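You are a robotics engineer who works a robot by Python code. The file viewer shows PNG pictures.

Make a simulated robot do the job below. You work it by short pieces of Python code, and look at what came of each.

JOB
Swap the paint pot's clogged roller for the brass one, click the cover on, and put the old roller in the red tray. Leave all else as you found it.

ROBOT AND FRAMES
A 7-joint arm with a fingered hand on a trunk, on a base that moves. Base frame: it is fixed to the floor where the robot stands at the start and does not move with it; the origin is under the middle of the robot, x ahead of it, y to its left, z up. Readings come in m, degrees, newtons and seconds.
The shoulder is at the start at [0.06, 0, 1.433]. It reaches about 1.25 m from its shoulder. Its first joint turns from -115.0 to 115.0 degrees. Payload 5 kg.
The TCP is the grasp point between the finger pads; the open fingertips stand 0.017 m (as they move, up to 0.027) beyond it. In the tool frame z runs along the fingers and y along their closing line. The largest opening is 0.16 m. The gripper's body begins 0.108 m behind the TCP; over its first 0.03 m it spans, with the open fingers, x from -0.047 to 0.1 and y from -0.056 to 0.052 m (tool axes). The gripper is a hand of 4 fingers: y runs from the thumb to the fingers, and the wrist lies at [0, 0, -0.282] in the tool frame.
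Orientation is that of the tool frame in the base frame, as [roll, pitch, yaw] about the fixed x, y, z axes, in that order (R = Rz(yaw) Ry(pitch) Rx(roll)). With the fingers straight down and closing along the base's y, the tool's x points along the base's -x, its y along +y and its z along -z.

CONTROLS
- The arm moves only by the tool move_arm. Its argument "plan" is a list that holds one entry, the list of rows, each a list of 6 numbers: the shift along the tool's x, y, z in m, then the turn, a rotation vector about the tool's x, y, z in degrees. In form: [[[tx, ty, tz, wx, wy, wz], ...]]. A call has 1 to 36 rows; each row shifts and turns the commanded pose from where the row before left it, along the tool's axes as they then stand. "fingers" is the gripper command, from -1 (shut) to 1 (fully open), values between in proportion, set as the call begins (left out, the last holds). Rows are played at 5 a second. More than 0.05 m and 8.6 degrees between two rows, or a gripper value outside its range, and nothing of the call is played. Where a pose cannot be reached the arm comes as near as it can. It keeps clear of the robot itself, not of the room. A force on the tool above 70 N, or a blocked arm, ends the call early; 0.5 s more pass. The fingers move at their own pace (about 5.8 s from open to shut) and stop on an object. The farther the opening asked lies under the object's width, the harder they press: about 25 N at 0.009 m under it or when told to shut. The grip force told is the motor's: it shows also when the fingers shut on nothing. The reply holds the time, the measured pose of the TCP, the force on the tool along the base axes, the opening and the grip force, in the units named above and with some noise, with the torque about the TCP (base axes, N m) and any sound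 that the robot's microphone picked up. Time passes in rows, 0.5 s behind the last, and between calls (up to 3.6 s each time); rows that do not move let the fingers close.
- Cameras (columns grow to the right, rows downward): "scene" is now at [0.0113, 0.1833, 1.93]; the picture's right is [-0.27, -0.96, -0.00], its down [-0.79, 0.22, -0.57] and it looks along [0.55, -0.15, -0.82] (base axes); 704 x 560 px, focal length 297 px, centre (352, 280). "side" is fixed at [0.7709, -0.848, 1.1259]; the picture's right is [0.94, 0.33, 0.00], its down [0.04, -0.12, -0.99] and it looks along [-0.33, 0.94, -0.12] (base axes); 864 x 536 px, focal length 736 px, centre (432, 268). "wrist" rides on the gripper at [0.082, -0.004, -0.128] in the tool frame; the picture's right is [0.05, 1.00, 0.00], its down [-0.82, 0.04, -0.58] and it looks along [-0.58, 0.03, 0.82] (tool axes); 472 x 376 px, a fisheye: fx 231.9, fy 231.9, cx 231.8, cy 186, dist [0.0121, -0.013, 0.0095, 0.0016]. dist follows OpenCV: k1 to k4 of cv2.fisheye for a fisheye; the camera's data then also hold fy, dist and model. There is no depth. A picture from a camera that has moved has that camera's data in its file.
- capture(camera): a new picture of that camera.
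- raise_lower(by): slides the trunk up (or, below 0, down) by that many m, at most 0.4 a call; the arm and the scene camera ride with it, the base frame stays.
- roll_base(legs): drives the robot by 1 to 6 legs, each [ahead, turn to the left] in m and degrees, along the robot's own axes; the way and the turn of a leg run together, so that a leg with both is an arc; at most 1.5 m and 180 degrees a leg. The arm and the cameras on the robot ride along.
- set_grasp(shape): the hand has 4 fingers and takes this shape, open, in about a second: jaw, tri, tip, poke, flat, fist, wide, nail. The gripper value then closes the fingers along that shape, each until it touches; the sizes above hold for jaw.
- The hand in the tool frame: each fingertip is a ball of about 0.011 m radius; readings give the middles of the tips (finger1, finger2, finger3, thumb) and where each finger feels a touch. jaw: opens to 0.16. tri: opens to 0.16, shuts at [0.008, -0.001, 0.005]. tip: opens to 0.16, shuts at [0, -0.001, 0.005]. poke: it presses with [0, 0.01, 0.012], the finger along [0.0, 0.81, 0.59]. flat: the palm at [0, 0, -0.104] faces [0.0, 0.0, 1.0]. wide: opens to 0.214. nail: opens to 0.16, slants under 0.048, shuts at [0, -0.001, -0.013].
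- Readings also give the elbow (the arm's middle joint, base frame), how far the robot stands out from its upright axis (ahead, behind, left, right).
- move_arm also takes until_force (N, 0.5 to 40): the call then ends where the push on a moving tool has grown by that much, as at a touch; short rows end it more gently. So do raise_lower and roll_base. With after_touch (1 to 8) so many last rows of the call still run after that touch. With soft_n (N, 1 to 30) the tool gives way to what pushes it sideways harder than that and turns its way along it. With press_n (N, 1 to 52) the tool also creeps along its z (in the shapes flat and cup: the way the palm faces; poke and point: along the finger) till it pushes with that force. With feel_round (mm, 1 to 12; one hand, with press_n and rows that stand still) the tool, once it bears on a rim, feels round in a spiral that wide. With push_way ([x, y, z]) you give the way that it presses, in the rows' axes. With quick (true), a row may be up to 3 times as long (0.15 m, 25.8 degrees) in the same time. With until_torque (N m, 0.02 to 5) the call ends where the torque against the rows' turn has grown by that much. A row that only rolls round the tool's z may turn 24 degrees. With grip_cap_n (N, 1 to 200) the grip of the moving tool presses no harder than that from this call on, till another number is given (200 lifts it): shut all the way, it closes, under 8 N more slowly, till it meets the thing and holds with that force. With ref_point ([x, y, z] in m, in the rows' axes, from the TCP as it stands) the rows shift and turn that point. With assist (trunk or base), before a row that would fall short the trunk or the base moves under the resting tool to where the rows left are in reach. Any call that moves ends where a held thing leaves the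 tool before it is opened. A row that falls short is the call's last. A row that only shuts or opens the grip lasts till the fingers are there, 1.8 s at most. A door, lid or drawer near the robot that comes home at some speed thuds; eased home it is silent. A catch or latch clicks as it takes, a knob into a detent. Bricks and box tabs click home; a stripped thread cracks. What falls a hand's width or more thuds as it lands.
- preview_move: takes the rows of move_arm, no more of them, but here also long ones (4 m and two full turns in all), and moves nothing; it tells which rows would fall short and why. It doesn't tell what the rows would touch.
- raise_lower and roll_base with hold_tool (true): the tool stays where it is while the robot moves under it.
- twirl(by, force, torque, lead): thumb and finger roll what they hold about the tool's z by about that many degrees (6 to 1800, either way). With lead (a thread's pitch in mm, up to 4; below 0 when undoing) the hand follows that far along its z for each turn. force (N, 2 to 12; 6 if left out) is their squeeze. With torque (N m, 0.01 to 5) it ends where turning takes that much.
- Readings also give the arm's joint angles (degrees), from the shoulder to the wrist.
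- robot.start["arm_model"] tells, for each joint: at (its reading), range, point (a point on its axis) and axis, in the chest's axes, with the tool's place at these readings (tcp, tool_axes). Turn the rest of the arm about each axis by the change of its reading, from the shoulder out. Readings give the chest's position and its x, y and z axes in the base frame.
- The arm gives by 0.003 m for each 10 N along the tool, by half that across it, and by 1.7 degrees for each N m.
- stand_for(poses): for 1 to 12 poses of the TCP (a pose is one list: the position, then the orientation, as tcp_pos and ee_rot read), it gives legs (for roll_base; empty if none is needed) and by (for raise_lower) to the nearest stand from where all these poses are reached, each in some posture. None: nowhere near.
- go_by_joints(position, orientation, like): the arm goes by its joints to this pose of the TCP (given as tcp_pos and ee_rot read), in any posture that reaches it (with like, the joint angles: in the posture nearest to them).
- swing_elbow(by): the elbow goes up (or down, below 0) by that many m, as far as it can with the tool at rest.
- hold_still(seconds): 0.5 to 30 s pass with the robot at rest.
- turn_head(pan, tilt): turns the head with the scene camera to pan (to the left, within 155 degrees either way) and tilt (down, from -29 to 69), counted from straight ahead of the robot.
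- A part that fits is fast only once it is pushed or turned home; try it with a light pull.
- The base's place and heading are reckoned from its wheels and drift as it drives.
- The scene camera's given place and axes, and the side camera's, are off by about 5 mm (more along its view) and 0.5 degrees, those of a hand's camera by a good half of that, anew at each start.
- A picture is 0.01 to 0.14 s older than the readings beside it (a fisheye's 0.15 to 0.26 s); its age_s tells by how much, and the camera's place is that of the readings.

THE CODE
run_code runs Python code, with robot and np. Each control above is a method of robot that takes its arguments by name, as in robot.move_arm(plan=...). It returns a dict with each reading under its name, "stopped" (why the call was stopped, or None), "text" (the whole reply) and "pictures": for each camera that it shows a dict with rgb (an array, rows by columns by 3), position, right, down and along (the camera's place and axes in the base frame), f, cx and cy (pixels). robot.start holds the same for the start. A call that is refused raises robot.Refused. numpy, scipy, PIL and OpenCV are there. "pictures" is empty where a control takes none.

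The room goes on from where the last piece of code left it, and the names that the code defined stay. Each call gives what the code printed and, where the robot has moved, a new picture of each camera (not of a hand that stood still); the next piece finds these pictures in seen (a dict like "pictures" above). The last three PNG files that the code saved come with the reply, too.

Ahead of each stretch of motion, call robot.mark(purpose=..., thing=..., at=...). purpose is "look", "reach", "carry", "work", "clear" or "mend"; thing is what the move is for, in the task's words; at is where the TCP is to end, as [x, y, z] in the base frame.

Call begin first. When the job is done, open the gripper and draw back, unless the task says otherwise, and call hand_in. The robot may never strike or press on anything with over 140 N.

Request:
begin()

```text
The code runs in /workdir/runs/start0.
time_s: 0.0
tcp_pos: [0.445, -0.3966, 1.0317]
ee_rot: [-179.9, 0.0, -180.0]
contact_force: [0.0, 0.0, 0.2]
wrist_torque: [-0.03, 0.01, 0.0]
width: 0.1599
gripper_force: 0.1
shape: jaw
fingertips: [[0.0307, 0.0899, 0.0072], [0.0007, 0.0906, 0.0069], [-0.0302, 0.0905, 0.0067], [0.0002, -0.0922, 0.0041]]
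joint angles: [53.0, 46.6, 8.5, 118.6, -22.6, 16.3, -115.4]
elbow: [0.3014, -0.3106, 1.7445]
trunk travel left (down, up): [-0.788, 0.202]
robot x, y, heading: [0.0049, -0.0017, 0.2]
stands out: [0.509, 0.31, 0.35, 0.505]
chest position: [-0.0001, -0.0004, 1.4326]
chest axes: [[1.0, 0.0, -0.0001], [0.0, 1.0, 0.0001], [0.0001, -0.0001, 1.0]]
head pan, tilt: [-15.4, 55.2]
at 0 s; pictures: scene, wrist, side
```

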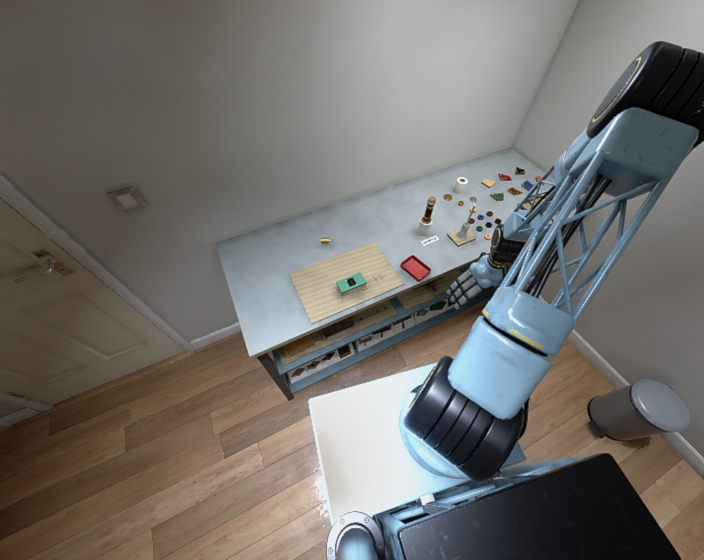

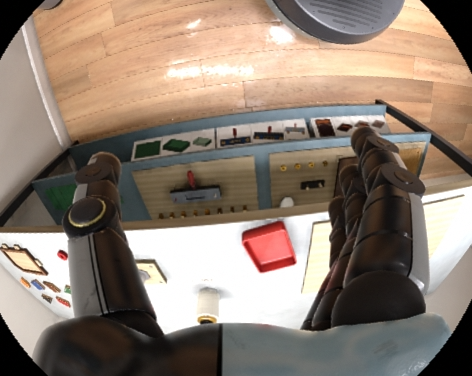

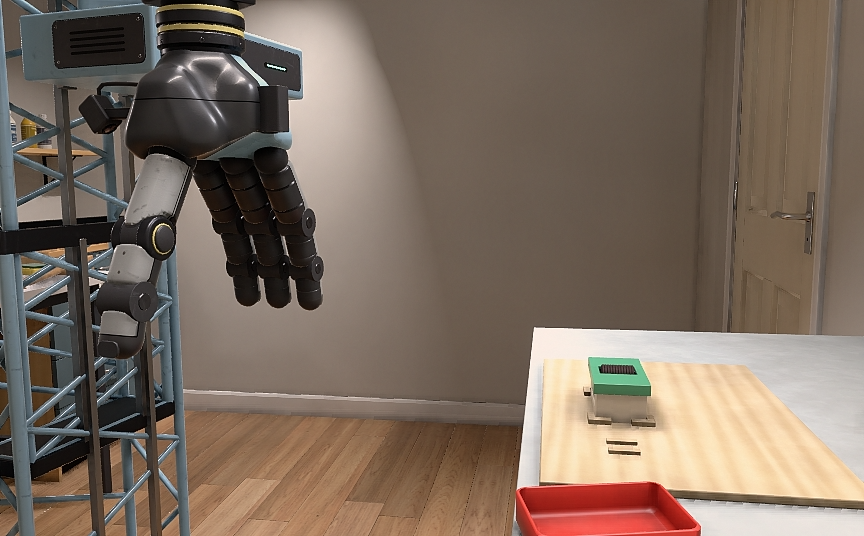

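```python
from PIL import Image
import cv2, json
st=robot.start
print(st.keys())
print(st['arm_model'])
def crop(pic,box,s,name):
    a=pic['rgb'] if isinstance(pic,dict) else pic
    im=Image.fromarray(a).crop(box)
    im=im.resize((im.width*s,im.height*s),Image.BICUBIC); im.save(name)
P=st['pictures']
for k,p in P.items():
    print(k,{a:b for a,b in p.items() if a!='rgb'})
crop(P['scene'],(280,190,480,330),6,'a.png')
crop(P['side'],(560,335,700,475),7,'b.png')
```

```text
dict_keys(['stopped', 'text', 'time_s', 'tcp_pos', 'ee_rot', 'contact_force', 'wrist_torque', 'width', 'gripper_force', 'shape', 'fingertips', 'joint angles', 'elbow', 'trunk travel left (down, up)', 'robot x, y, heading', 'stands out', 'chest position', 'chest axes', 'head pan, tilt', 'pictures', 'arm_model'])
{'at': [53.04, 46.64, 8.51, 118.6, -22.58, 16.26, -115.41], 'range': [[-112.0, 112.0], [-18.0, 155.0], [-147.0, 147.0], [2.0, 147.0], [-164.0, 164.0], [-115.0, 115.0], [-172.0, 172.0]], 'point': [[0.0599, 0.0002, -0.0999], [0.0599, 0.0002, 0.0001], [0.1254, -0.0868, 0.1029], [0.3009, -0.3094, 0.3118], [0.3656, -0.3585, 0.1814], [0.4449, -0.3962, -0.1194], [0.4449, -0.3962, -0.1894]], 'axis': [[0.0001, -0.0001, -1.0], [0.799, 0.6013, 0.0], [0.4371, -0.5808, 0.6867], [0.7292, 0.6758, 0.1075], [0.253, -0.1203, -0.96], [0.4291, 0.9033, -0.0001], [0.0, -0.0001, -1.0]], 'slides': [False, False, False, False, False, False, False], 'tcp': [0.4449, -0.3962, -0.4011], 'tool_axes': [[-1.0, 0.0, 0.0], [0.0, 1.0, -0.0001], [0.0, -0.0001, -1.0]]}
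scene {'position': array([0.0113, 0.1833, 1.93  ]), 'right': array([-2.658e-01, -9.640e-01, -1.000e-04]), 'down': array([-0.7921,  0.2185, -0.5699]), 'along': array([ 0.5495, -0.1514, -0.8217]), 'f': 296.9, 'cx': 352.0, 'cy': 280.0, 'age_s': 0.043}
wrist {'position': array([ 0.3632, -0.4005,  1.1595]), 'right': array([-4.970e-02,  9.988e-01,  1.000e-04]), 'down': array([0.8153, 0.0405, 0.5775]), 'along': array([ 0.5768,  0.0289, -0.8164]), 'f': 231.9, 'cx': 231.8, 'cy': 186.0, 'fy': 231.9, 'dist': array([ 0.0121, -0.013 ,  0.0095,  0.0016]), 'model': 'fisheye', 'age_s': 0.193}
side {'position': array([ 0.7709, -0.848 ,  1.1259]), 'right': array([0.9426, 0.3338, 0.    ]), 'down': array([ 0.0415, -0.1172, -0.9922]), 'along': array([-0.3312,  0.9353, -0.1243]), 'f': 736.3, 'cx': 432.0, 'cy': 268.0, 'age_s': 0.05}
at 0 s; pictures: a.png, b.png
```

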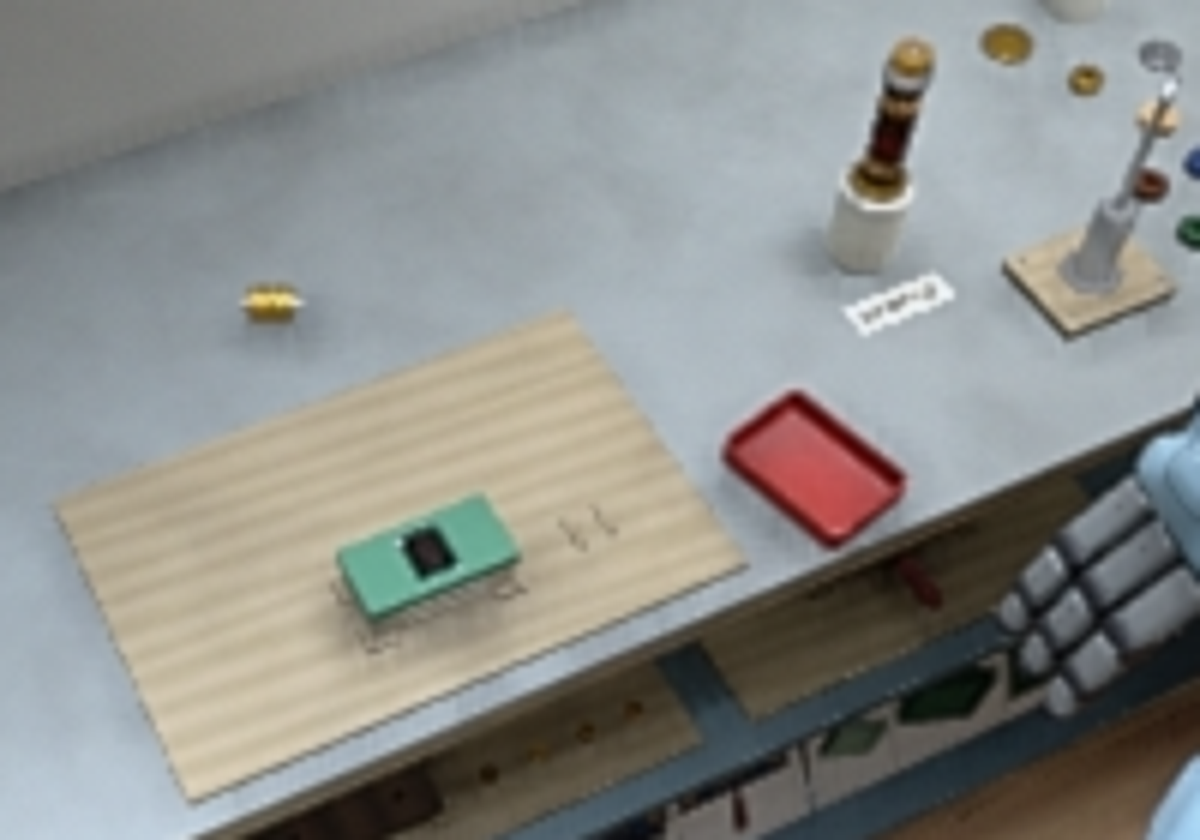

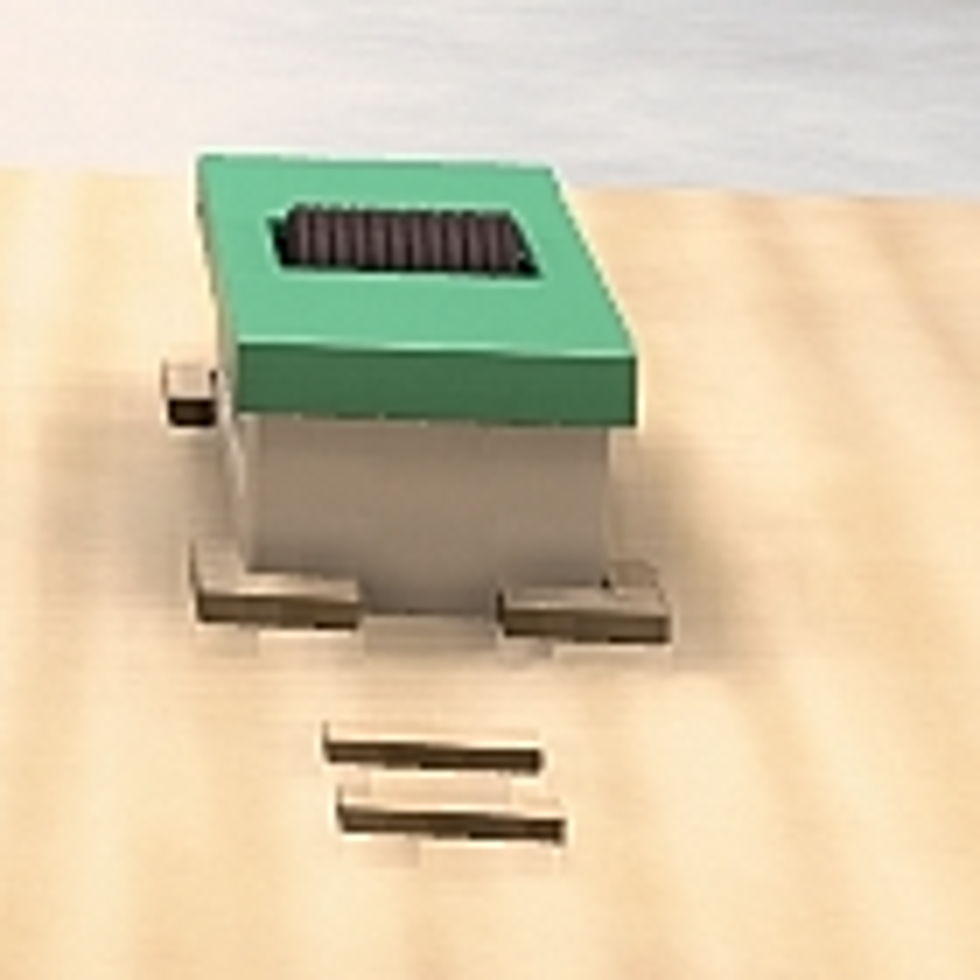

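```python
from scipy.spatial.transform import Rotation as Rot
from scipy.optimize import least_squares
np.set_printoptions(precision=4,suppress=True)
def avg(cam,n=8):
    ps=[robot.capture(camera=cam)['pictures'][cam] for i in range(n)]
    p=dict(ps[-1]); p['f32']=np.mean([q['rgb'].astype(np.float32) for q in ps],0); p['rgb']=np.clip(p['f32']+.5,0,255).astype(np.uint8)
    for k in ('position','right','down','along'): p[k]=np.mean([q[k] for q in ps],0)
    return p
def ray(p,u,v):
    x=(u-p['cx'])/p['f']; y=(v-p['cy'])/p.get('fy',p['f'])
    if p.get('model')=='fisheye':
        rd=np.hypot(x,y); th=rd; k=p['dist']
        for i in range(20): th=rd/(1+k[0]*th**2+k[1]*th**4+k[2]*th**6+k[3]*th**8)
        d=np.array([x/max(rd,1e-9)*np.sin(th),y/max(rd,1e-9)*np.sin(th),np.cos(th)])
    else: d=np.array([x,y,1.])
    w=d[0]*np.array(p['right'])+d[1]*np.array(p['down'])+d[2]*np.array(p['along'])
    return w/np.linalg.norm(w)
def proj(p,X):
    X=np.atleast_2d(X)-np.array(p['position'])
    x=X@np.array(p['right']);y=X@np.array(p['down']);z=X@np.array(p['along'])
    if p.get('model')=='fisheye':
        r=np.hypot(x,y); th=np.arctan2(r,z); k=p['dist']
        rd=th*(1+k[0]*th**2+k[1]*th**4+k[2]*th**6+k[3]*th**8)
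        return np.c_[p['cx']+p['f']*rd*x/r,p['cy']+p['fy']*rd*y/r]
    return np.c_[p['cx']+p['f']*x/z,p['cy']+p['f']*y/z]
def onz(p,u,v,z):
    d=ray(p,u,v); o=np.array(p['position']); return o+d*(z-o[2])/d[2]
def tri(obs):
    A=np.zeros((3,3));b=np.zeros(3)
    for p,u,v in obs:
        d=ray(p,u,v);M=np.eye(3)-np.outer(d,d);A+=M;b+=M@np.array(p['position'])
    X=np.linalg.solve(A,b)
    return X,[ (proj(p,X)[0]-[u,v]).round(1) for p,u,v in obs]
SC0=avg('scene');SD0=avg('side')
print(robot.capture(camera='side')['text'])
crop(SC0,(310,225,390,305),12,'a.png')
crop(SD0,(560,335,700,475),7,'b.png')
crop(SD0,(500,310,864,536),3,'c.png')
s=lambda x,y:(280+x/6-.5,190+y/6-.5)
d=lambda x,y:(560+x/7-.5,335+y/7-.5)
for n,a,b in [('x-y+',(372,612),(199,155)),('x+y+',(336,550),(552,168)),('x+y-',(483,493),(636,353)),('x-y-',(521,551),(238,343))]:
    print(n,tri([(SC0,*s(*a)),(SD0,*d(*b))]))
print('board',tri([(SC0,*s(192,800)),(SD0,544,359)]),tri([(SC0,*s(747,566)),(SD0,540,483)]),tri([(SC0,*s(54,502)),(SD0,746,365)]))
print('table',tri([(SC0,249,355),(SD0,534,327)]))
```

```text
taken
x-y+ (array([0.655 , 0.0512, 0.9042]), [array([-0.1, -0.3]), array([-1. ,  0.5])])
x+y+ (array([0.7133, 0.0628, 0.9034]), [array([-0.2, -0.5]), array([-1.7,  1. ])])
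x+y- (array([ 0.7336, -0.0504,  0.9032]), [array([-0.2, -0.5]), array([-1.9,  1. ])])
x-y- (array([ 0.6765, -0.062 ,  0.9032]), [array([-0.1, -0.2]), array([-0.7,  0.4])])
board (array([0.5723, 0.1977, 0.859 ]), [array([-0.3, -0.5]), array([-1.3,  0.6])]) (array([ 0.6516, -0.228 ,  0.855 ]), [array([-0.2, -0.3]), array([-1.4,  0.6])]) (array([0.8455, 0.2499, 0.8589]), [array([-0.4, -1.2]), array([-3.4,  2.1])])
table (array([0.5059, 0.4497, 0.8529]), [array([-0.2, -0.5]), array([-0.9,  0.4])])
at 0 s; pictures: a.png, b.png, c.png
```

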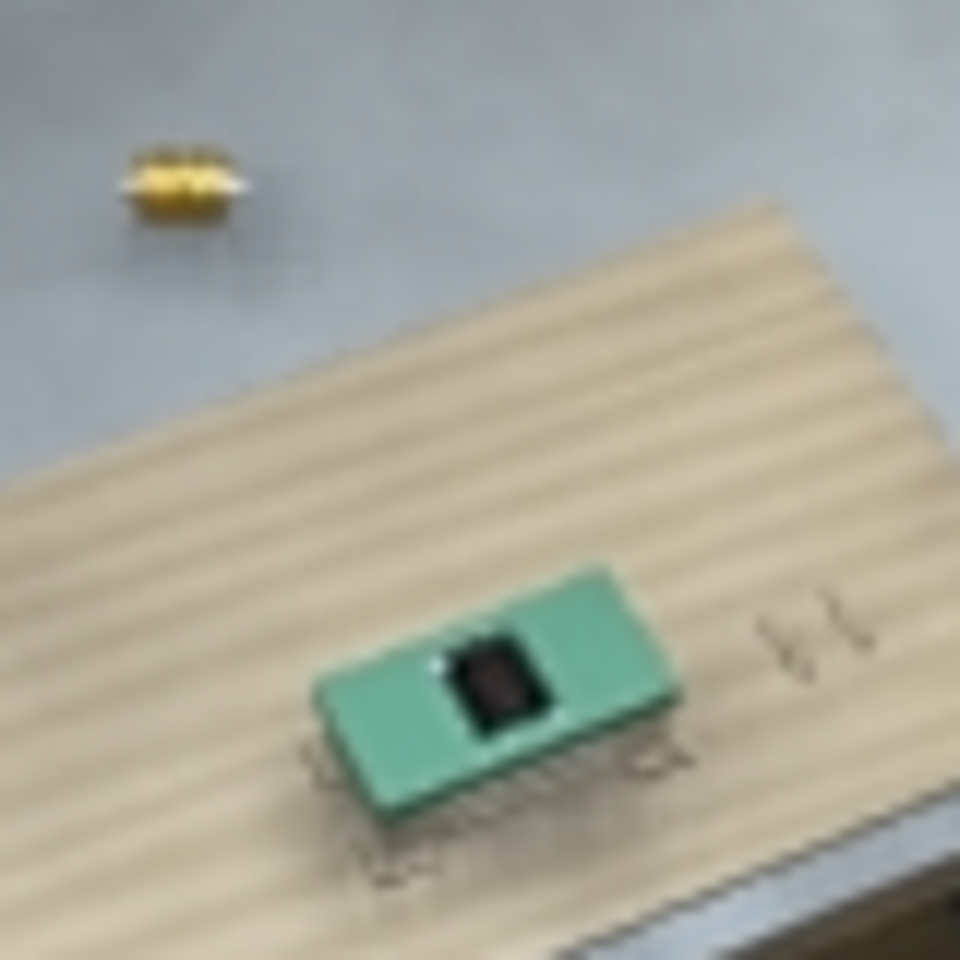

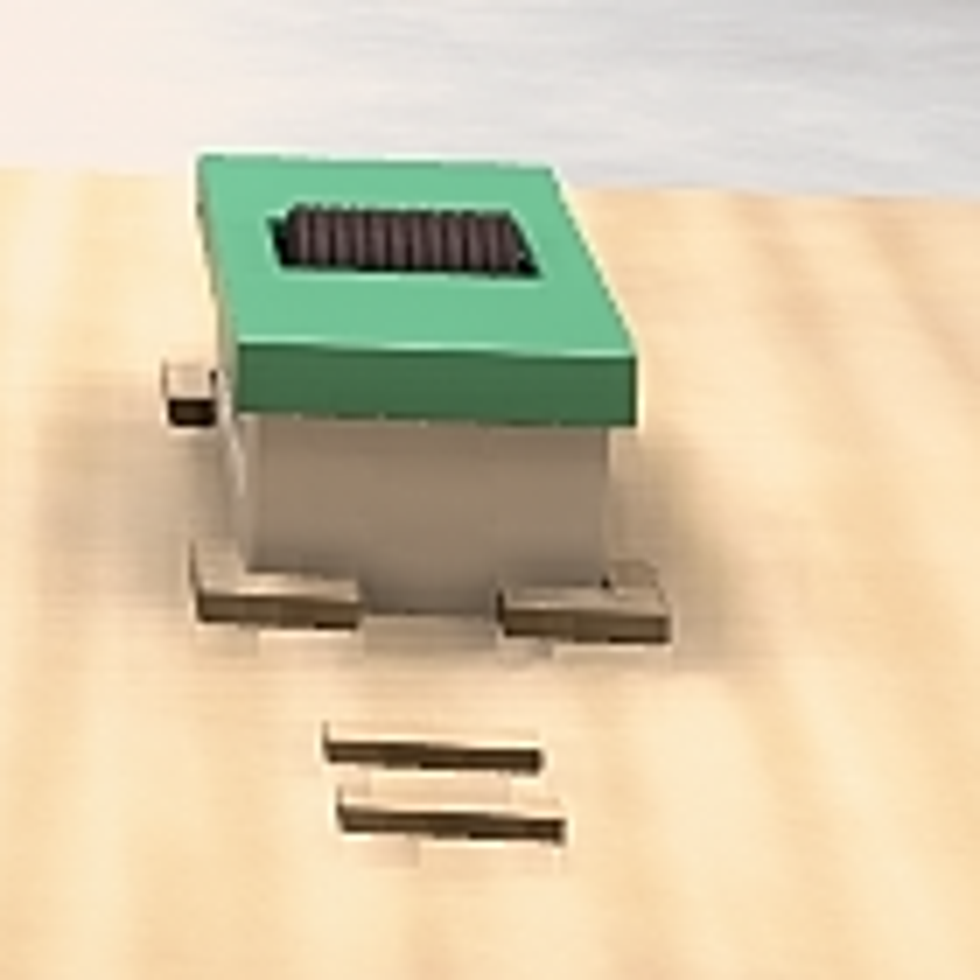

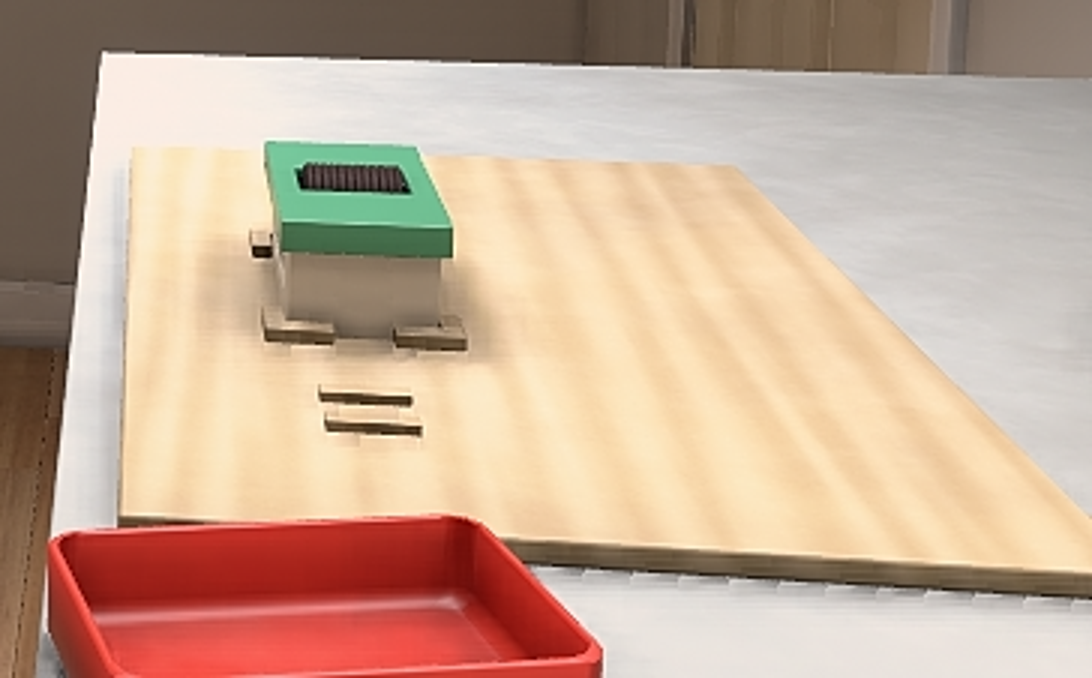

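```python
def Rt(yaw): return Rot.from_euler('z',yaw,degrees=True)*Rot.from_matrix(np.diag([-1.,1,-1]))
last=st
def meas(r=None):
    r=r or last
    return np.array(r['tcp_pos']),Rot.from_euler('xyz',r['ee_rot'],degrees=True)
CMD=[np.array(st['tcp_pos']),Rt(0)]
def g(w): return float(np.clip(w/0.08-1,-1,1))
def rows_from(poses,start=None):
    p,R=start or CMD; rows=[]
    for q,S in poses:
        rows.append([float(v) for v in np.r_[R.inv().apply(q-p),(R.inv()*S).as_rotvec(degrees=True)]]); p,R=q,S
    return rows
def path(ctrl,R1,step=0.04,rstep=7.5,nmin=3,rwin=(0,1),start=None):
    # Bezier from the commanded pose through control points, eased
    p0,R0=start or CMD
    C=np.array([p0]+[np.array(c,float) for c in ctrl]); n=len(C)-1
    from scipy.special import comb
    t=np.linspace(0,1,400)
    B=sum(comb(n,i)*((1-t)**(n-i)*t**i)[:,None]*C[i] for i in range(n+1))
    L=np.r_[0,np.cumsum(np.linalg.norm(np.diff(B,axis=0),axis=1))]+t*1e-9
    rv=(R0.inv()*R1).as_rotvec()
    for N in range(nmin,200):
        u=np.arange(1,N+1)/N; a=0.25
        s=np.where(u<a,u**2/(2*a),np.where(u>1-a,1-a-(1-u)**2/(2*a),u-a/2))/(1-a)
        k=np.clip((s-rwin[0])/(rwin[1]-rwin[0]),0,1)
        poses=[(np.array([np.interp(si*L[-1],L,B[:,j]) for j in range(3)]),R0*Rot.from_rotvec(rv*ki)) for si,ki in zip(s,k)]
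        r=np.array(rows_from(poses,(p0,R0)))
        if np.linalg.norm(r[:,:3],axis=1).max()<=step and np.linalg.norm(r[:,3:],axis=1).max()<=rstep: return poses
def show(r):
    for k in ('stopped','time_s','tcp_pos','ee_rot','contact_force','wrist_torque','width','gripper_force','fingertips','joint angles'): pass
    print('\n'.join(l for l in r['text'].split('\n') if not l.startswith(('chest','stands','head','robot x','trunk','elbow'))))
def run(poses,still=0,**kw):
    global last
    rows=rows_from(poses)+[[0.]*6]*still
    assert len(rows)<=36,len(rows)
    r=robot.move_arm(plan=[rows],**kw); last=r
    if r['stopped'] or 'press_n' in kw or 'soft_n' in kw:
        CMD[0]=meas(r)[0]
        if poses: CMD[1]=poses[-1][1]
    elif poses: CMD[0],CMD[1]=poses[-1]
    print('rows',len(rows),'cmd',CMD[0],'stopped',r['stopped']); show(r); return r
s12=lambda x,y:(310+x/12-.5,225+y/12-.5)
a=onz(SC0,*s12(118,185),0.865);b=onz(SC0,*s12(252,186),0.865);print(a,b,(a+b)/2,np.degrees(np.arctan2(*(a-b)[[1,0]])))
BR=onz(SC0,*s12(183,187),0.865);print(BR)
tr=[onz(SC0,*s(*c),0.875) for c in [(720,452),(797,386),(910,480),(835,552)]];print(np.array(tr),np.mean(tr,0))
seq=[(np.array([0.6946,0.0004,0.97]),Rt(-79.3)),(np.array([0.6946,0.0004,0.90]),Rt(-79.3)),(np.array([0.6946,0.0004,0.90]),Rt(10.7)),(np.mean(tr,0),Rt(10.7)),(BR+[0,0,0.1],Rt(-105)),(BR,Rt(-105))]
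print(robot.preview_move(plan=[rows_from(seq)])['text'])
```

```text
[0.9918 0.0763 0.865 ] [0.977  0.0246 0.865 ] [0.9844 0.0504 0.865 ] 74.00608838346328
[0.9838 0.0514 0.865 ]
[[ 0.74   -0.2384  0.875 ]
 [ 0.7843 -0.318   0.875 ]
 [ 0.6781 -0.3645  0.875 ]
 [ 0.6329 -0.2859  0.875 ]] [ 0.7088 -0.3017  0.875 ]
would fall short: row 6 (row 6: the arm is stretched; short by 0.01 m and 0.0 degrees; the last pose is in reach with the trunk moved by -0.05 m; with assist the robot looks for a place from which the rows are in reach)
fingertips at the last pose, as now bent (base frame): [[1.079, 0.057, 0.858], [1.071, 0.028, 0.858], [1.063, -0.001, 0.858], [0.895, 0.075, 0.861]]
at 0 s; pictures: scene, wrist, side
```

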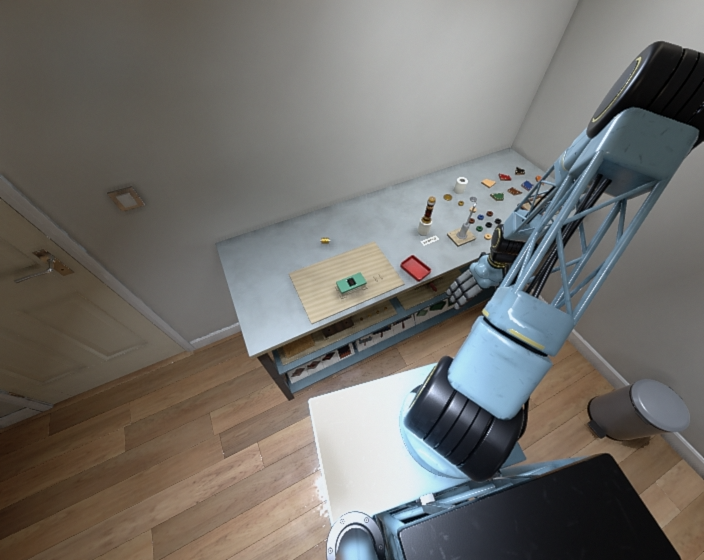

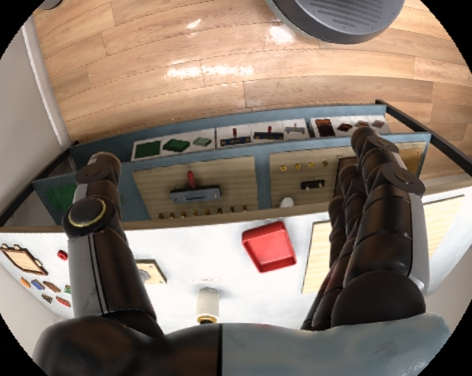

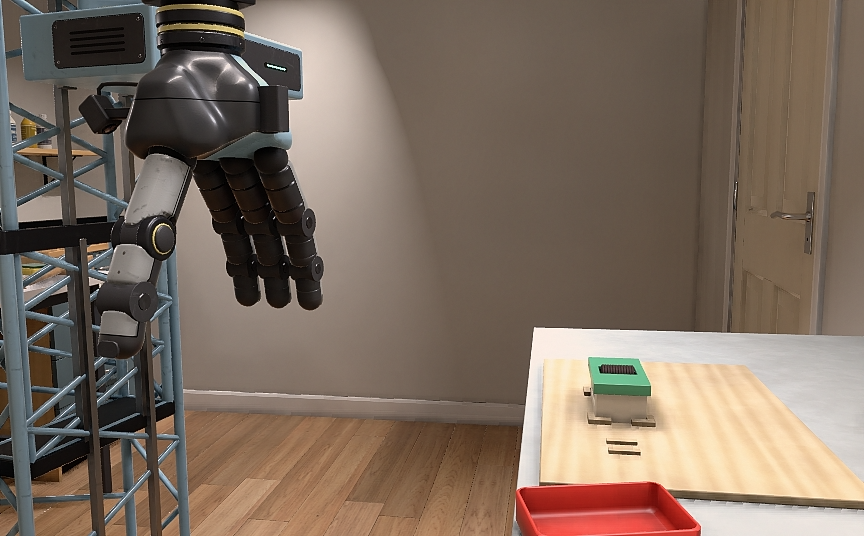

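```python
robot.mark(purpose='reach',thing="paint pot's cover",at=[0.6946,0.0004,0.965])
r=robot.raise_lower(by=-0.2,hold_tool=True); last=r; print(r['text'])
SC1=avg('scene');W1=avg('wrist',4);SD1=avg('side',4)
u=proj(SC1,[0.8,0,0.88])[0].astype(int);print(u)
crop(SC1,(u[0]-50,u[1]-50,u[0]+50,u[1]+50),10,'a.png')
```

```text
time_s: 3.5
tcp_pos: [0.4447, -0.396, 1.0318]
ee_rot: [-179.9, 0.0, -180.0]
contact_force: [0.4, -0.6, -0.1]
wrist_torque: [-0.03, 0.02, 0.01]
width: 0.1599
gripper_force: 0.0
shape: jaw
fingertips: [[0.0294, 0.0906, 0.0059], [-0.0001, 0.0897, 0.0053], [-0.0303, 0.0898, 0.0063], [0.0002, -0.0922, 0.0041]]
joint angles: [62.1, 26.5, 19.5, 119.6, -14.6, 36.1, -122.8]
elbow: [0.1951, -0.221, 1.6632]
trunk travel left (down, up): [-0.588, 0.402]
robot x, y, heading: [0.0049, -0.0017, 0.2]
stands out: [0.514, 0.31, 0.35, 0.505]
chest position: [-0.0013, -0.0002, 1.2312]
chest axes: [[1.0, 0.0, 0.0001], [0.0, 1.0, 0.0], [-0.0001, 0.0, 1.0]]
head pan, tilt: [-15.4, 55.3]
[343 233]
at 4 s; pictures: scene, wrist, side, a.png
```

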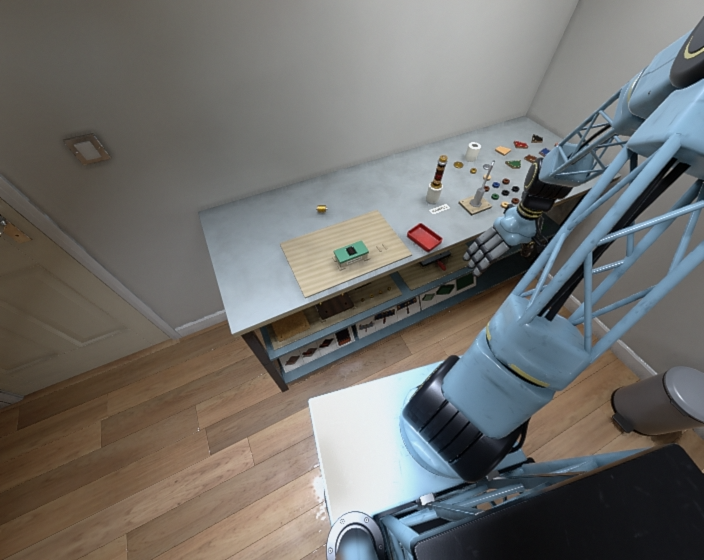

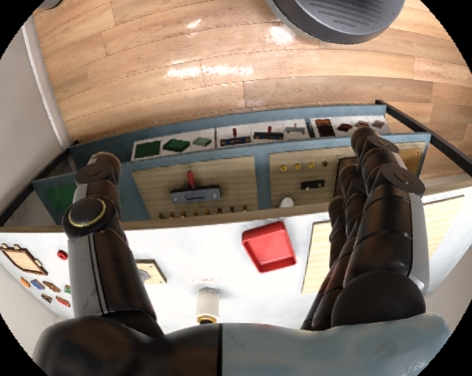

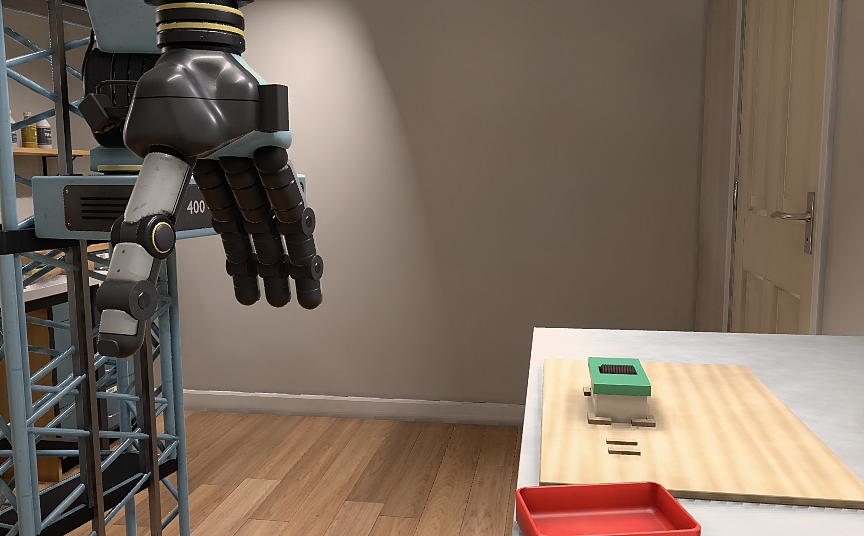

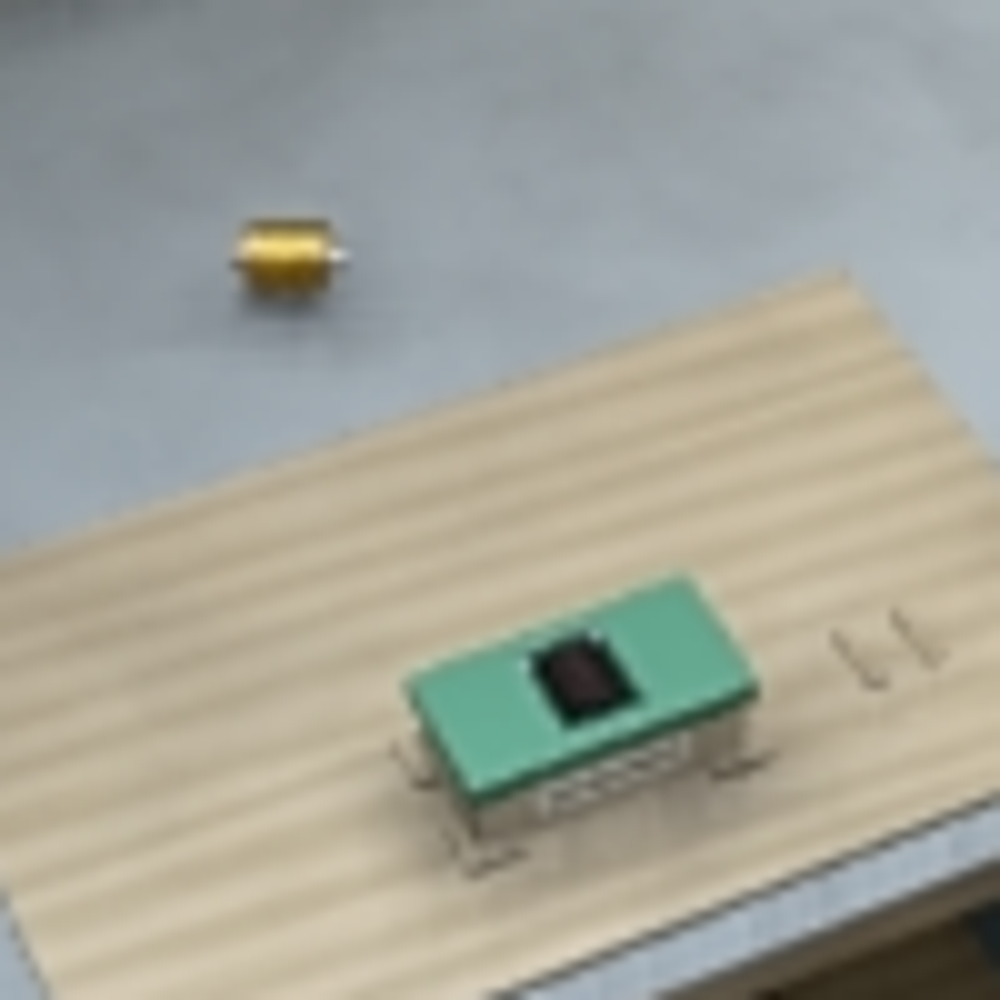

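```python
robot.mark(purpose='reach',thing="paint pot's cover",at=[0.6946,0.0004,0.955])
ps=path([[0.58,-0.17,1.03],[0.6946,0.0004,1.02],[0.6946,0.0004,0.955]],Rt(-79.3),step=0.045,rstep=8,rwin=(0,0.95))
r=run(ps,fingers=g(0.085))
W2=avg('wrist',6);SD2=avg('side',6);R2=r
crop(W2,(96,60,376,340),4,'a.png')
crop(SD2,(540,240,720,440),5,'b.png')
```

```text
rows 15 cmd [0.6946 0.0004 0.955 ] stopped None
time_s: 6.9
tcp_pos: [0.6934, 0.0023, 0.9539]
ee_rot: [-179.8, 0.0, 100.8]
contact_force: [-0.3, 1.1, -0.3]
wrist_torque: [0.01, -0.02, 0.01]
width: 0.0853
gripper_force: 0.2
shape: jaw
fingertips: [[0.0304, 0.0526, 0.006], [0.0002, 0.0531, 0.0061], [-0.0296, 0.0526, 0.006], [0.0001, -0.0551, 0.0042]]
joint angles: [0.5, 38.5, 0.9, 107.9, -1.1, 33.8, -9.6]
joints allow a turn about the tool's z of: [230.0, -210.0]
at 7 s; pictures: scene, wrist, side, a.png, b.png
```

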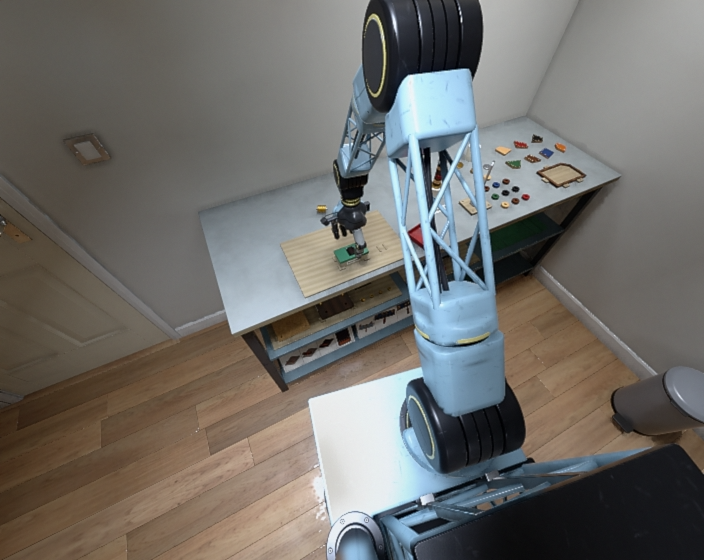

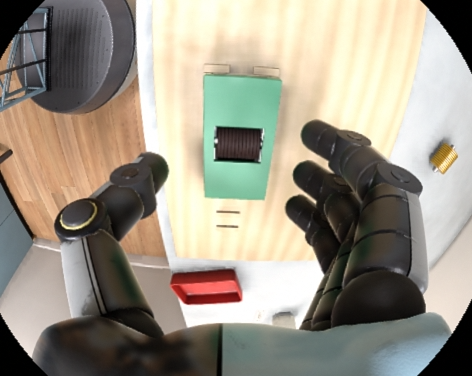

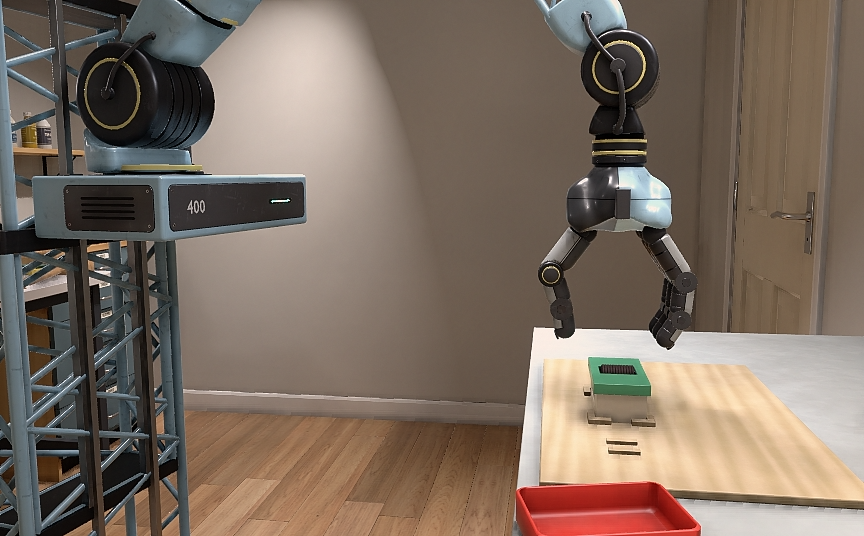

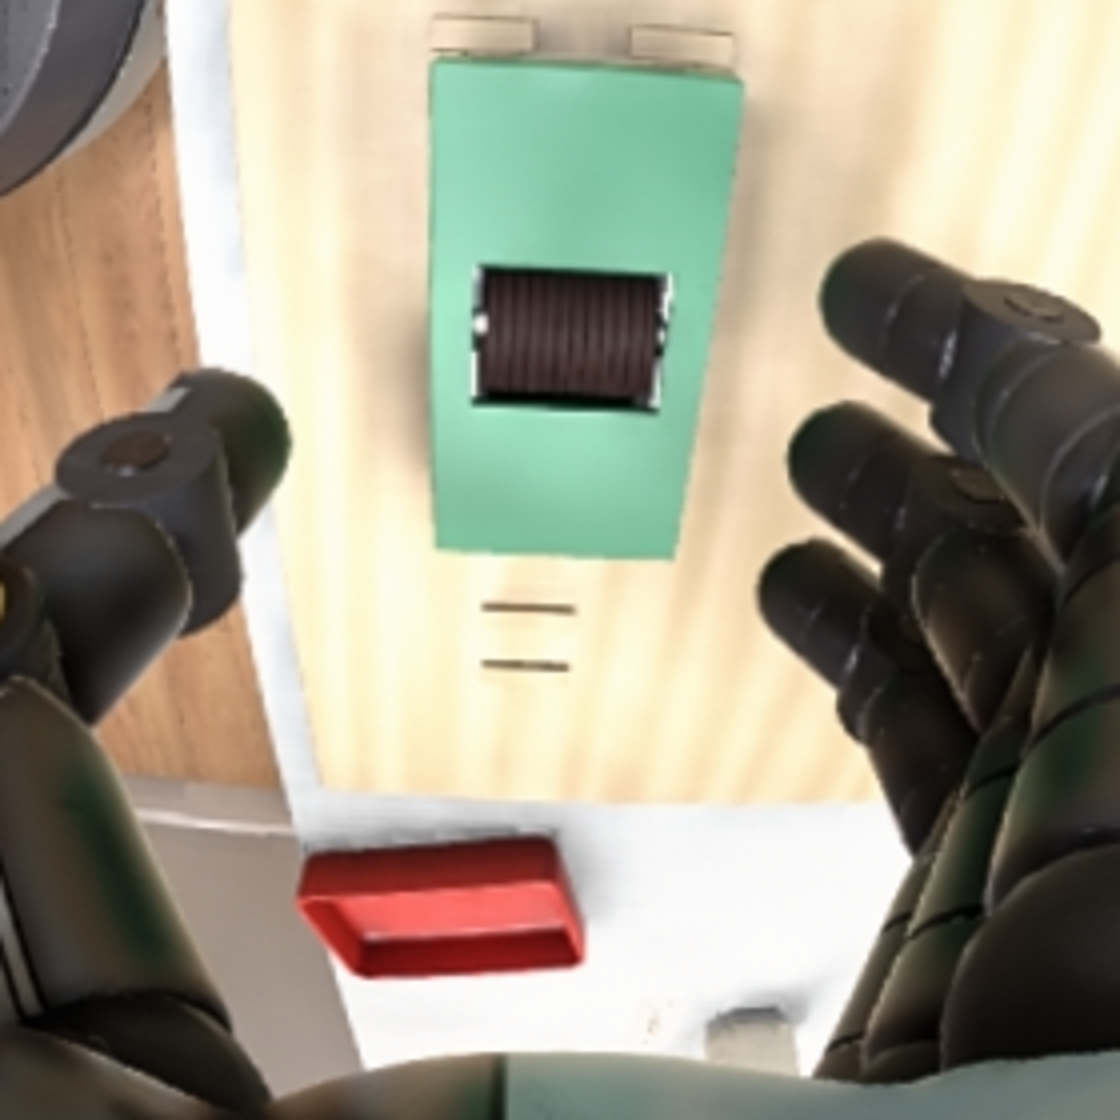

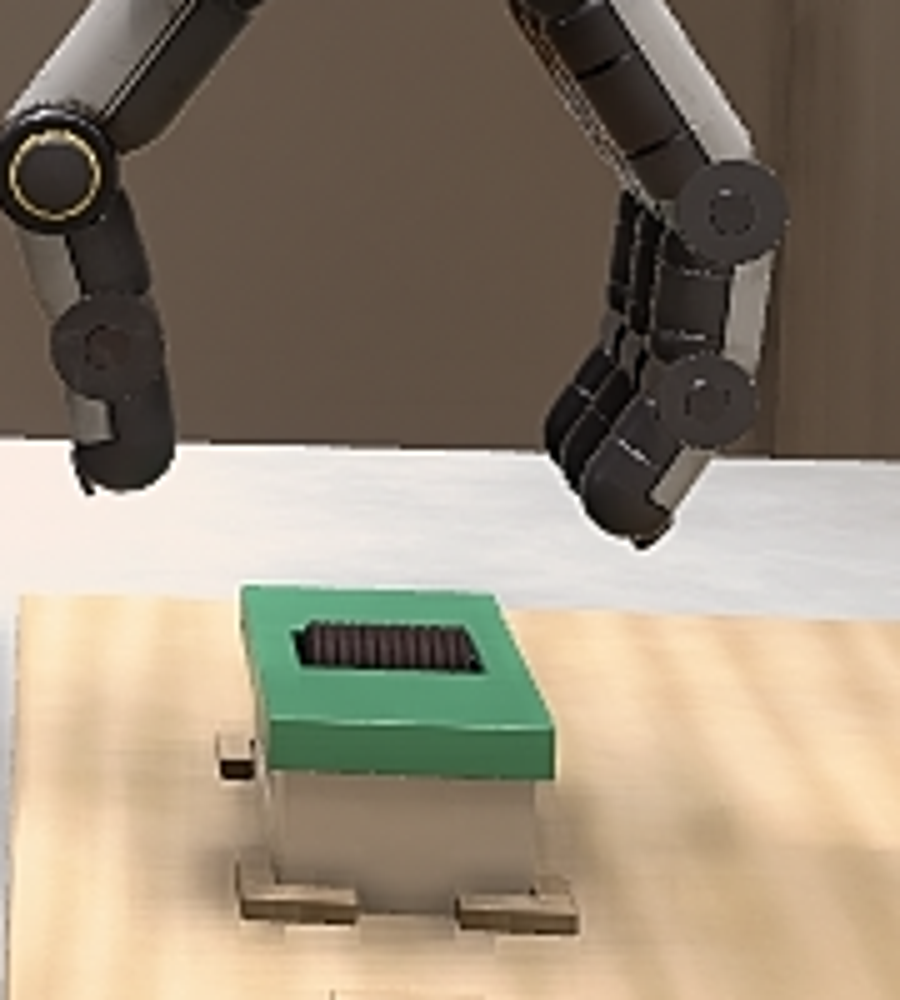

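```python
from PIL import ImageDraw
def over(pic,box,s,name,pts=(),lines=(),balls=(),gamma=1.0):
    a=(255*(pic['rgb']/255.)**gamma).astype(np.uint8)
    im=Image.fromarray(a).crop(box); im=im.resize((im.width*s,im.height*s),Image.BICUBIC); D=ImageDraw.Draw(im)
    T=lambda uv:[((u+.5-box[0])*s,(v+.5-box[1])*s) for u,v in uv]
    for X in pts:
        (x,y),=T(proj(pic,X)); D.ellipse([x-2,y-2,x+2,y+2],fill=(255,0,255))
    for L in lines:
        L=np.array(L); Q=np.vstack([np.linspace(L[i],L[i+1],12) for i in range(len(L)-1)]); D.line(T(proj(pic,Q)),fill=(255,0,255),width=1)
    for X in balls:
        d=X-pic['position'];d/=np.linalg.norm(d);e=np.cross(d,[.3,.5,.1]);e/=np.linalg.norm(e);f=np.cross(d,e)
        t=np.linspace(0,2*np.pi,50)[:,None]; D.line(T(proj(pic,X+.011*(np.cos(t)*e+np.sin(t)*f))),fill=(0,255,255),width=1)
    im.save(name)
def tips(r):
    p,R=meas(r); return p+R.apply(np.array(r['fingertips']))
print({a:b for a,b in W2.items() if a not in('rgb','f32')})
p,R=meas(R2); print(R.inv().apply(W2['position']-p),R.inv().apply([W2['right'],W2['down'],W2['along']]))
w=lambda x,y:(96+x/4-.5,60+y/4-.5)
d=lambda x,y:(560+x/7-.5,335+y/7-.5)
for n,a,b in [('x-y+',(431,64),(199,155)),('x+y+',(745,83),(552,168)),('x+y-',(675,559),(636,353)),('x-y-',(437,548),(238,343))]:
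    print(n,tri([(W2,*w(*a)),(SD0,*d(*b))]),onz(W2,*w(*a),0.903))
for a in [(473,264),(674,274),(659,414),(472,406)]: print(onz(W2,*w(*a),0.903))
over(W2,(96,60,376,280),4,'a.png',balls=tips(R2),gamma=.6)
over(SD2,(540,280,700,400),7,'b.png',balls=tips(R2),gamma=.6)
crop(W2,(415,130,472,190),14,'c.png')
```

```text
{'position': array([0.6746, 0.0807, 1.0822]), 'right': array([ 0.9709,  0.2394, -0.0033]), 'down': array([ 0.1971, -0.7916,  0.5783]), 'along': array([ 0.1358, -0.5622, -0.8157]), 'f': 231.9, 'cx': 231.8, 'cy': 186.0, 'fy': 231.9, 'dist': array([ 0.0121, -0.013 ,  0.0095,  0.0016]), 'model': 'fisheye', 'age_s': 0.167}
[ 0.0805 -0.0042 -0.1283] [[ 0.0532  0.9986 -0.0002]
 [-0.8145  0.0433 -0.5785]
 [-0.5777  0.0309  0.8156]]
x-y+ (array([0.6577, 0.0512, 0.9048]), [array([-2.1, -0.2]), array([1.3, 0.2])]) [0.6591 0.0511 0.903 ]
x+y+ (array([0.7163, 0.0626, 0.9051]), [array([-1.3, -0.3]), array([ 0.8, -0.2])]) [0.7178 0.0625 0.903 ]
x+y- (array([ 0.7371, -0.0493,  0.9048]), [array([-1.7, -0.4]), array([ 1.7, -0.3])]) [ 0.7396 -0.0507  0.903 ]
x-y- (array([ 0.6794, -0.0615,  0.9035]), [array([-2.2, -0.2]), array([2.1, 0.2])]) [ 0.6816 -0.0615  0.903 ]
[0.6757 0.0124 0.903 ]
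[0.7161 0.0204 0.903 ]
[ 0.723  -0.0123  0.903 ]
[ 0.6822 -0.0204  0.903 ]
at 7 s; pictures: a.png, b.png, c.png
```

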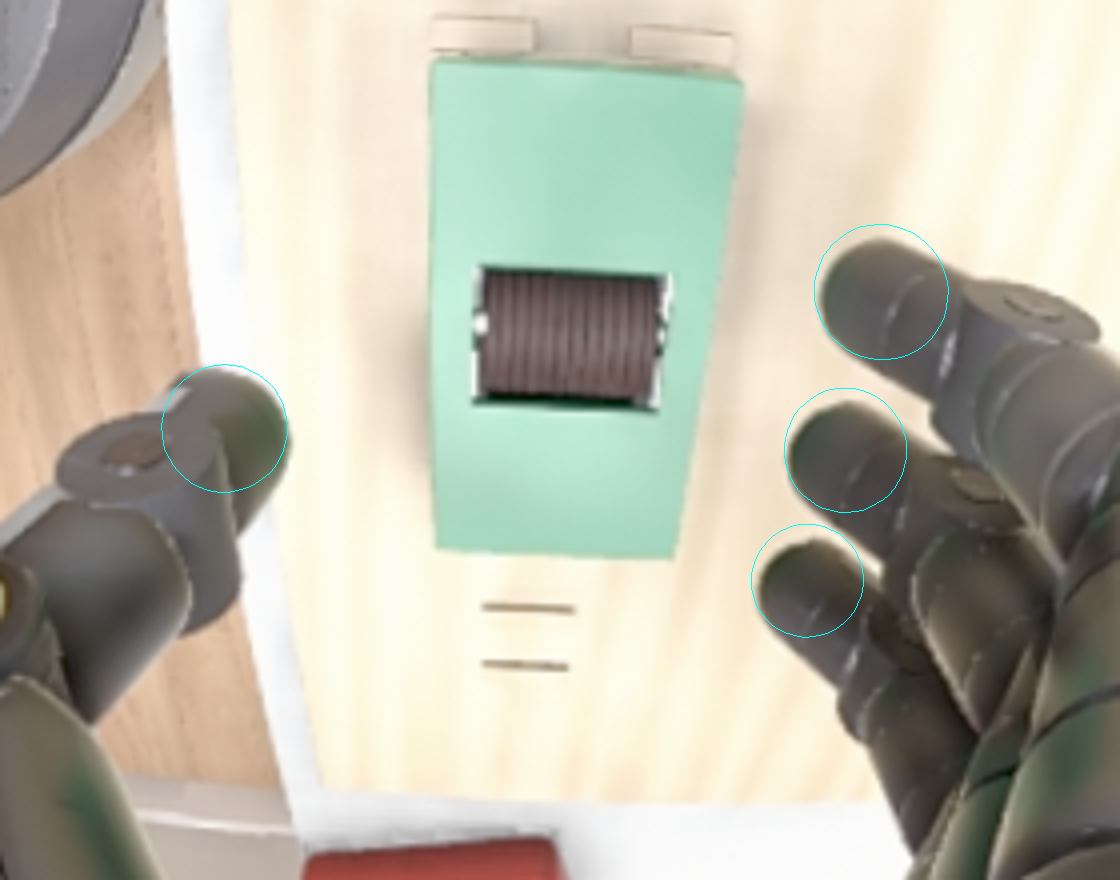

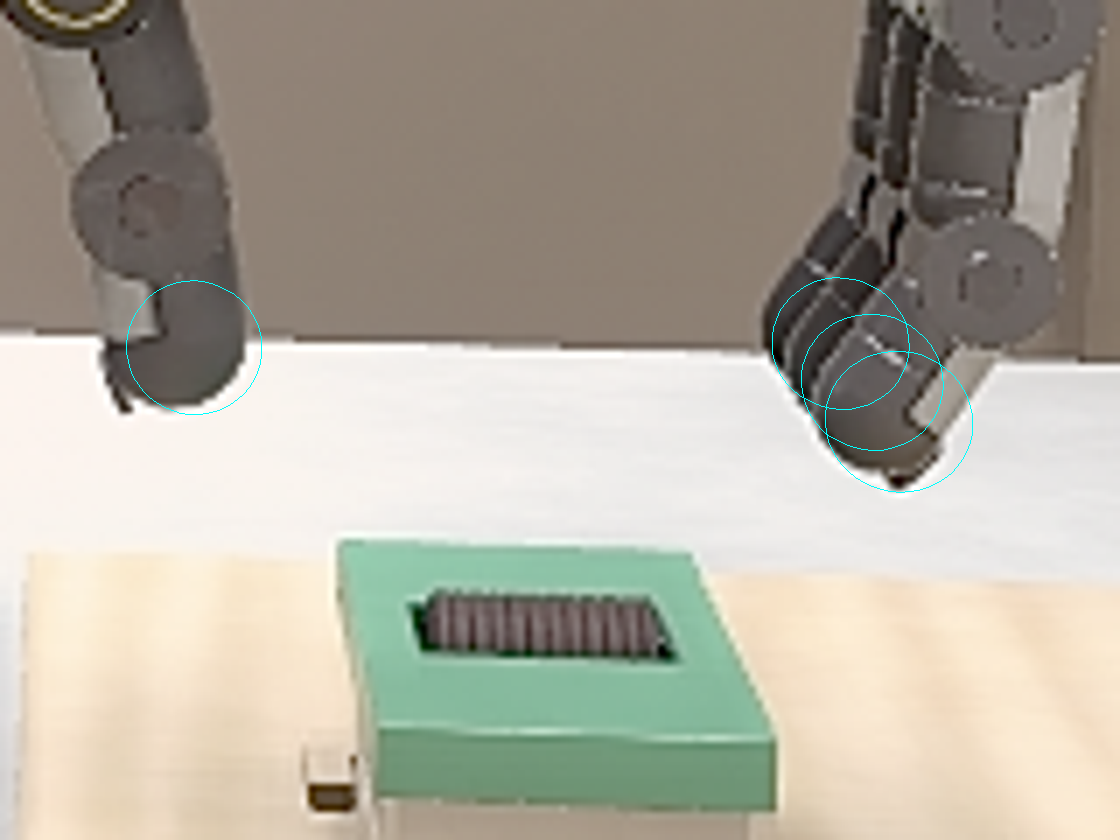

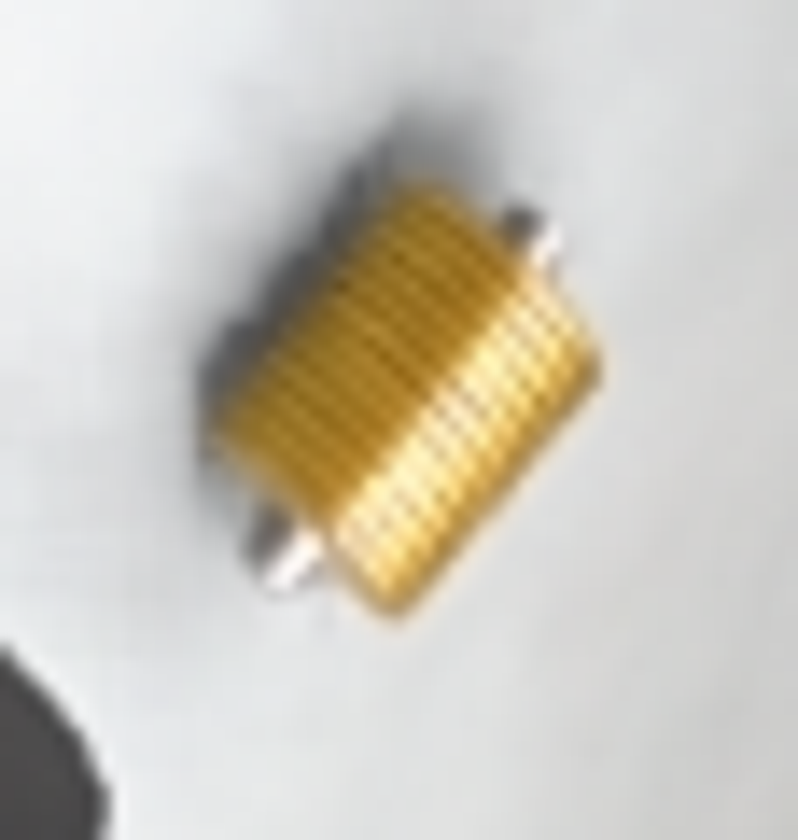

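```python
robot.mark(purpose='reach',thing="paint pot's cover",at=[0.6995,0.0015,0.9025])
ps=path([[0.6995,0.0015,0.935],[0.6995,0.0015,0.9025]],Rt(-79.0),step=0.014)
r=run(ps,still=1,fingers=g(0.070))
W3=avg('wrist',6);SD3=avg('side',6);R3=r
print(W3['position'])
over(W3,(96,30,376,280),4,'a.png',balls=tips(R3),gamma=.7)
over(SD3,(550,320,690,440),7,'b.png',gamma=.7)
```

```text
rows 7 cmd [0.6995 0.0015 0.9025] stopped None
time_s: 8.5
tcp_pos: [0.6989, 0.0007, 0.9018]
ee_rot: [-179.8, 0.0, 100.8]
contact_force: [0.3, -0.2, 1.1]
wrist_torque: [-0.01, 0.01, 0.01]
width: 0.0703
gripper_force: 0.1
shape: jaw
fingertips: [[0.0296, 0.0454, 0.0061], [0.0004, 0.0461, 0.0064], [-0.0309, 0.0458, 0.0058], [0.0003, -0.0481, 0.0034]]
joint angles: [0.5, 43.7, 0.8, 106.8, -1.2, 29.7, -9.6]
joints allow a turn about the tool's z of: [230.0, -210.0]
[0.6801 0.081  1.0298]
at 9 s; pictures: scene, wrist, side, a.png, b.png
```

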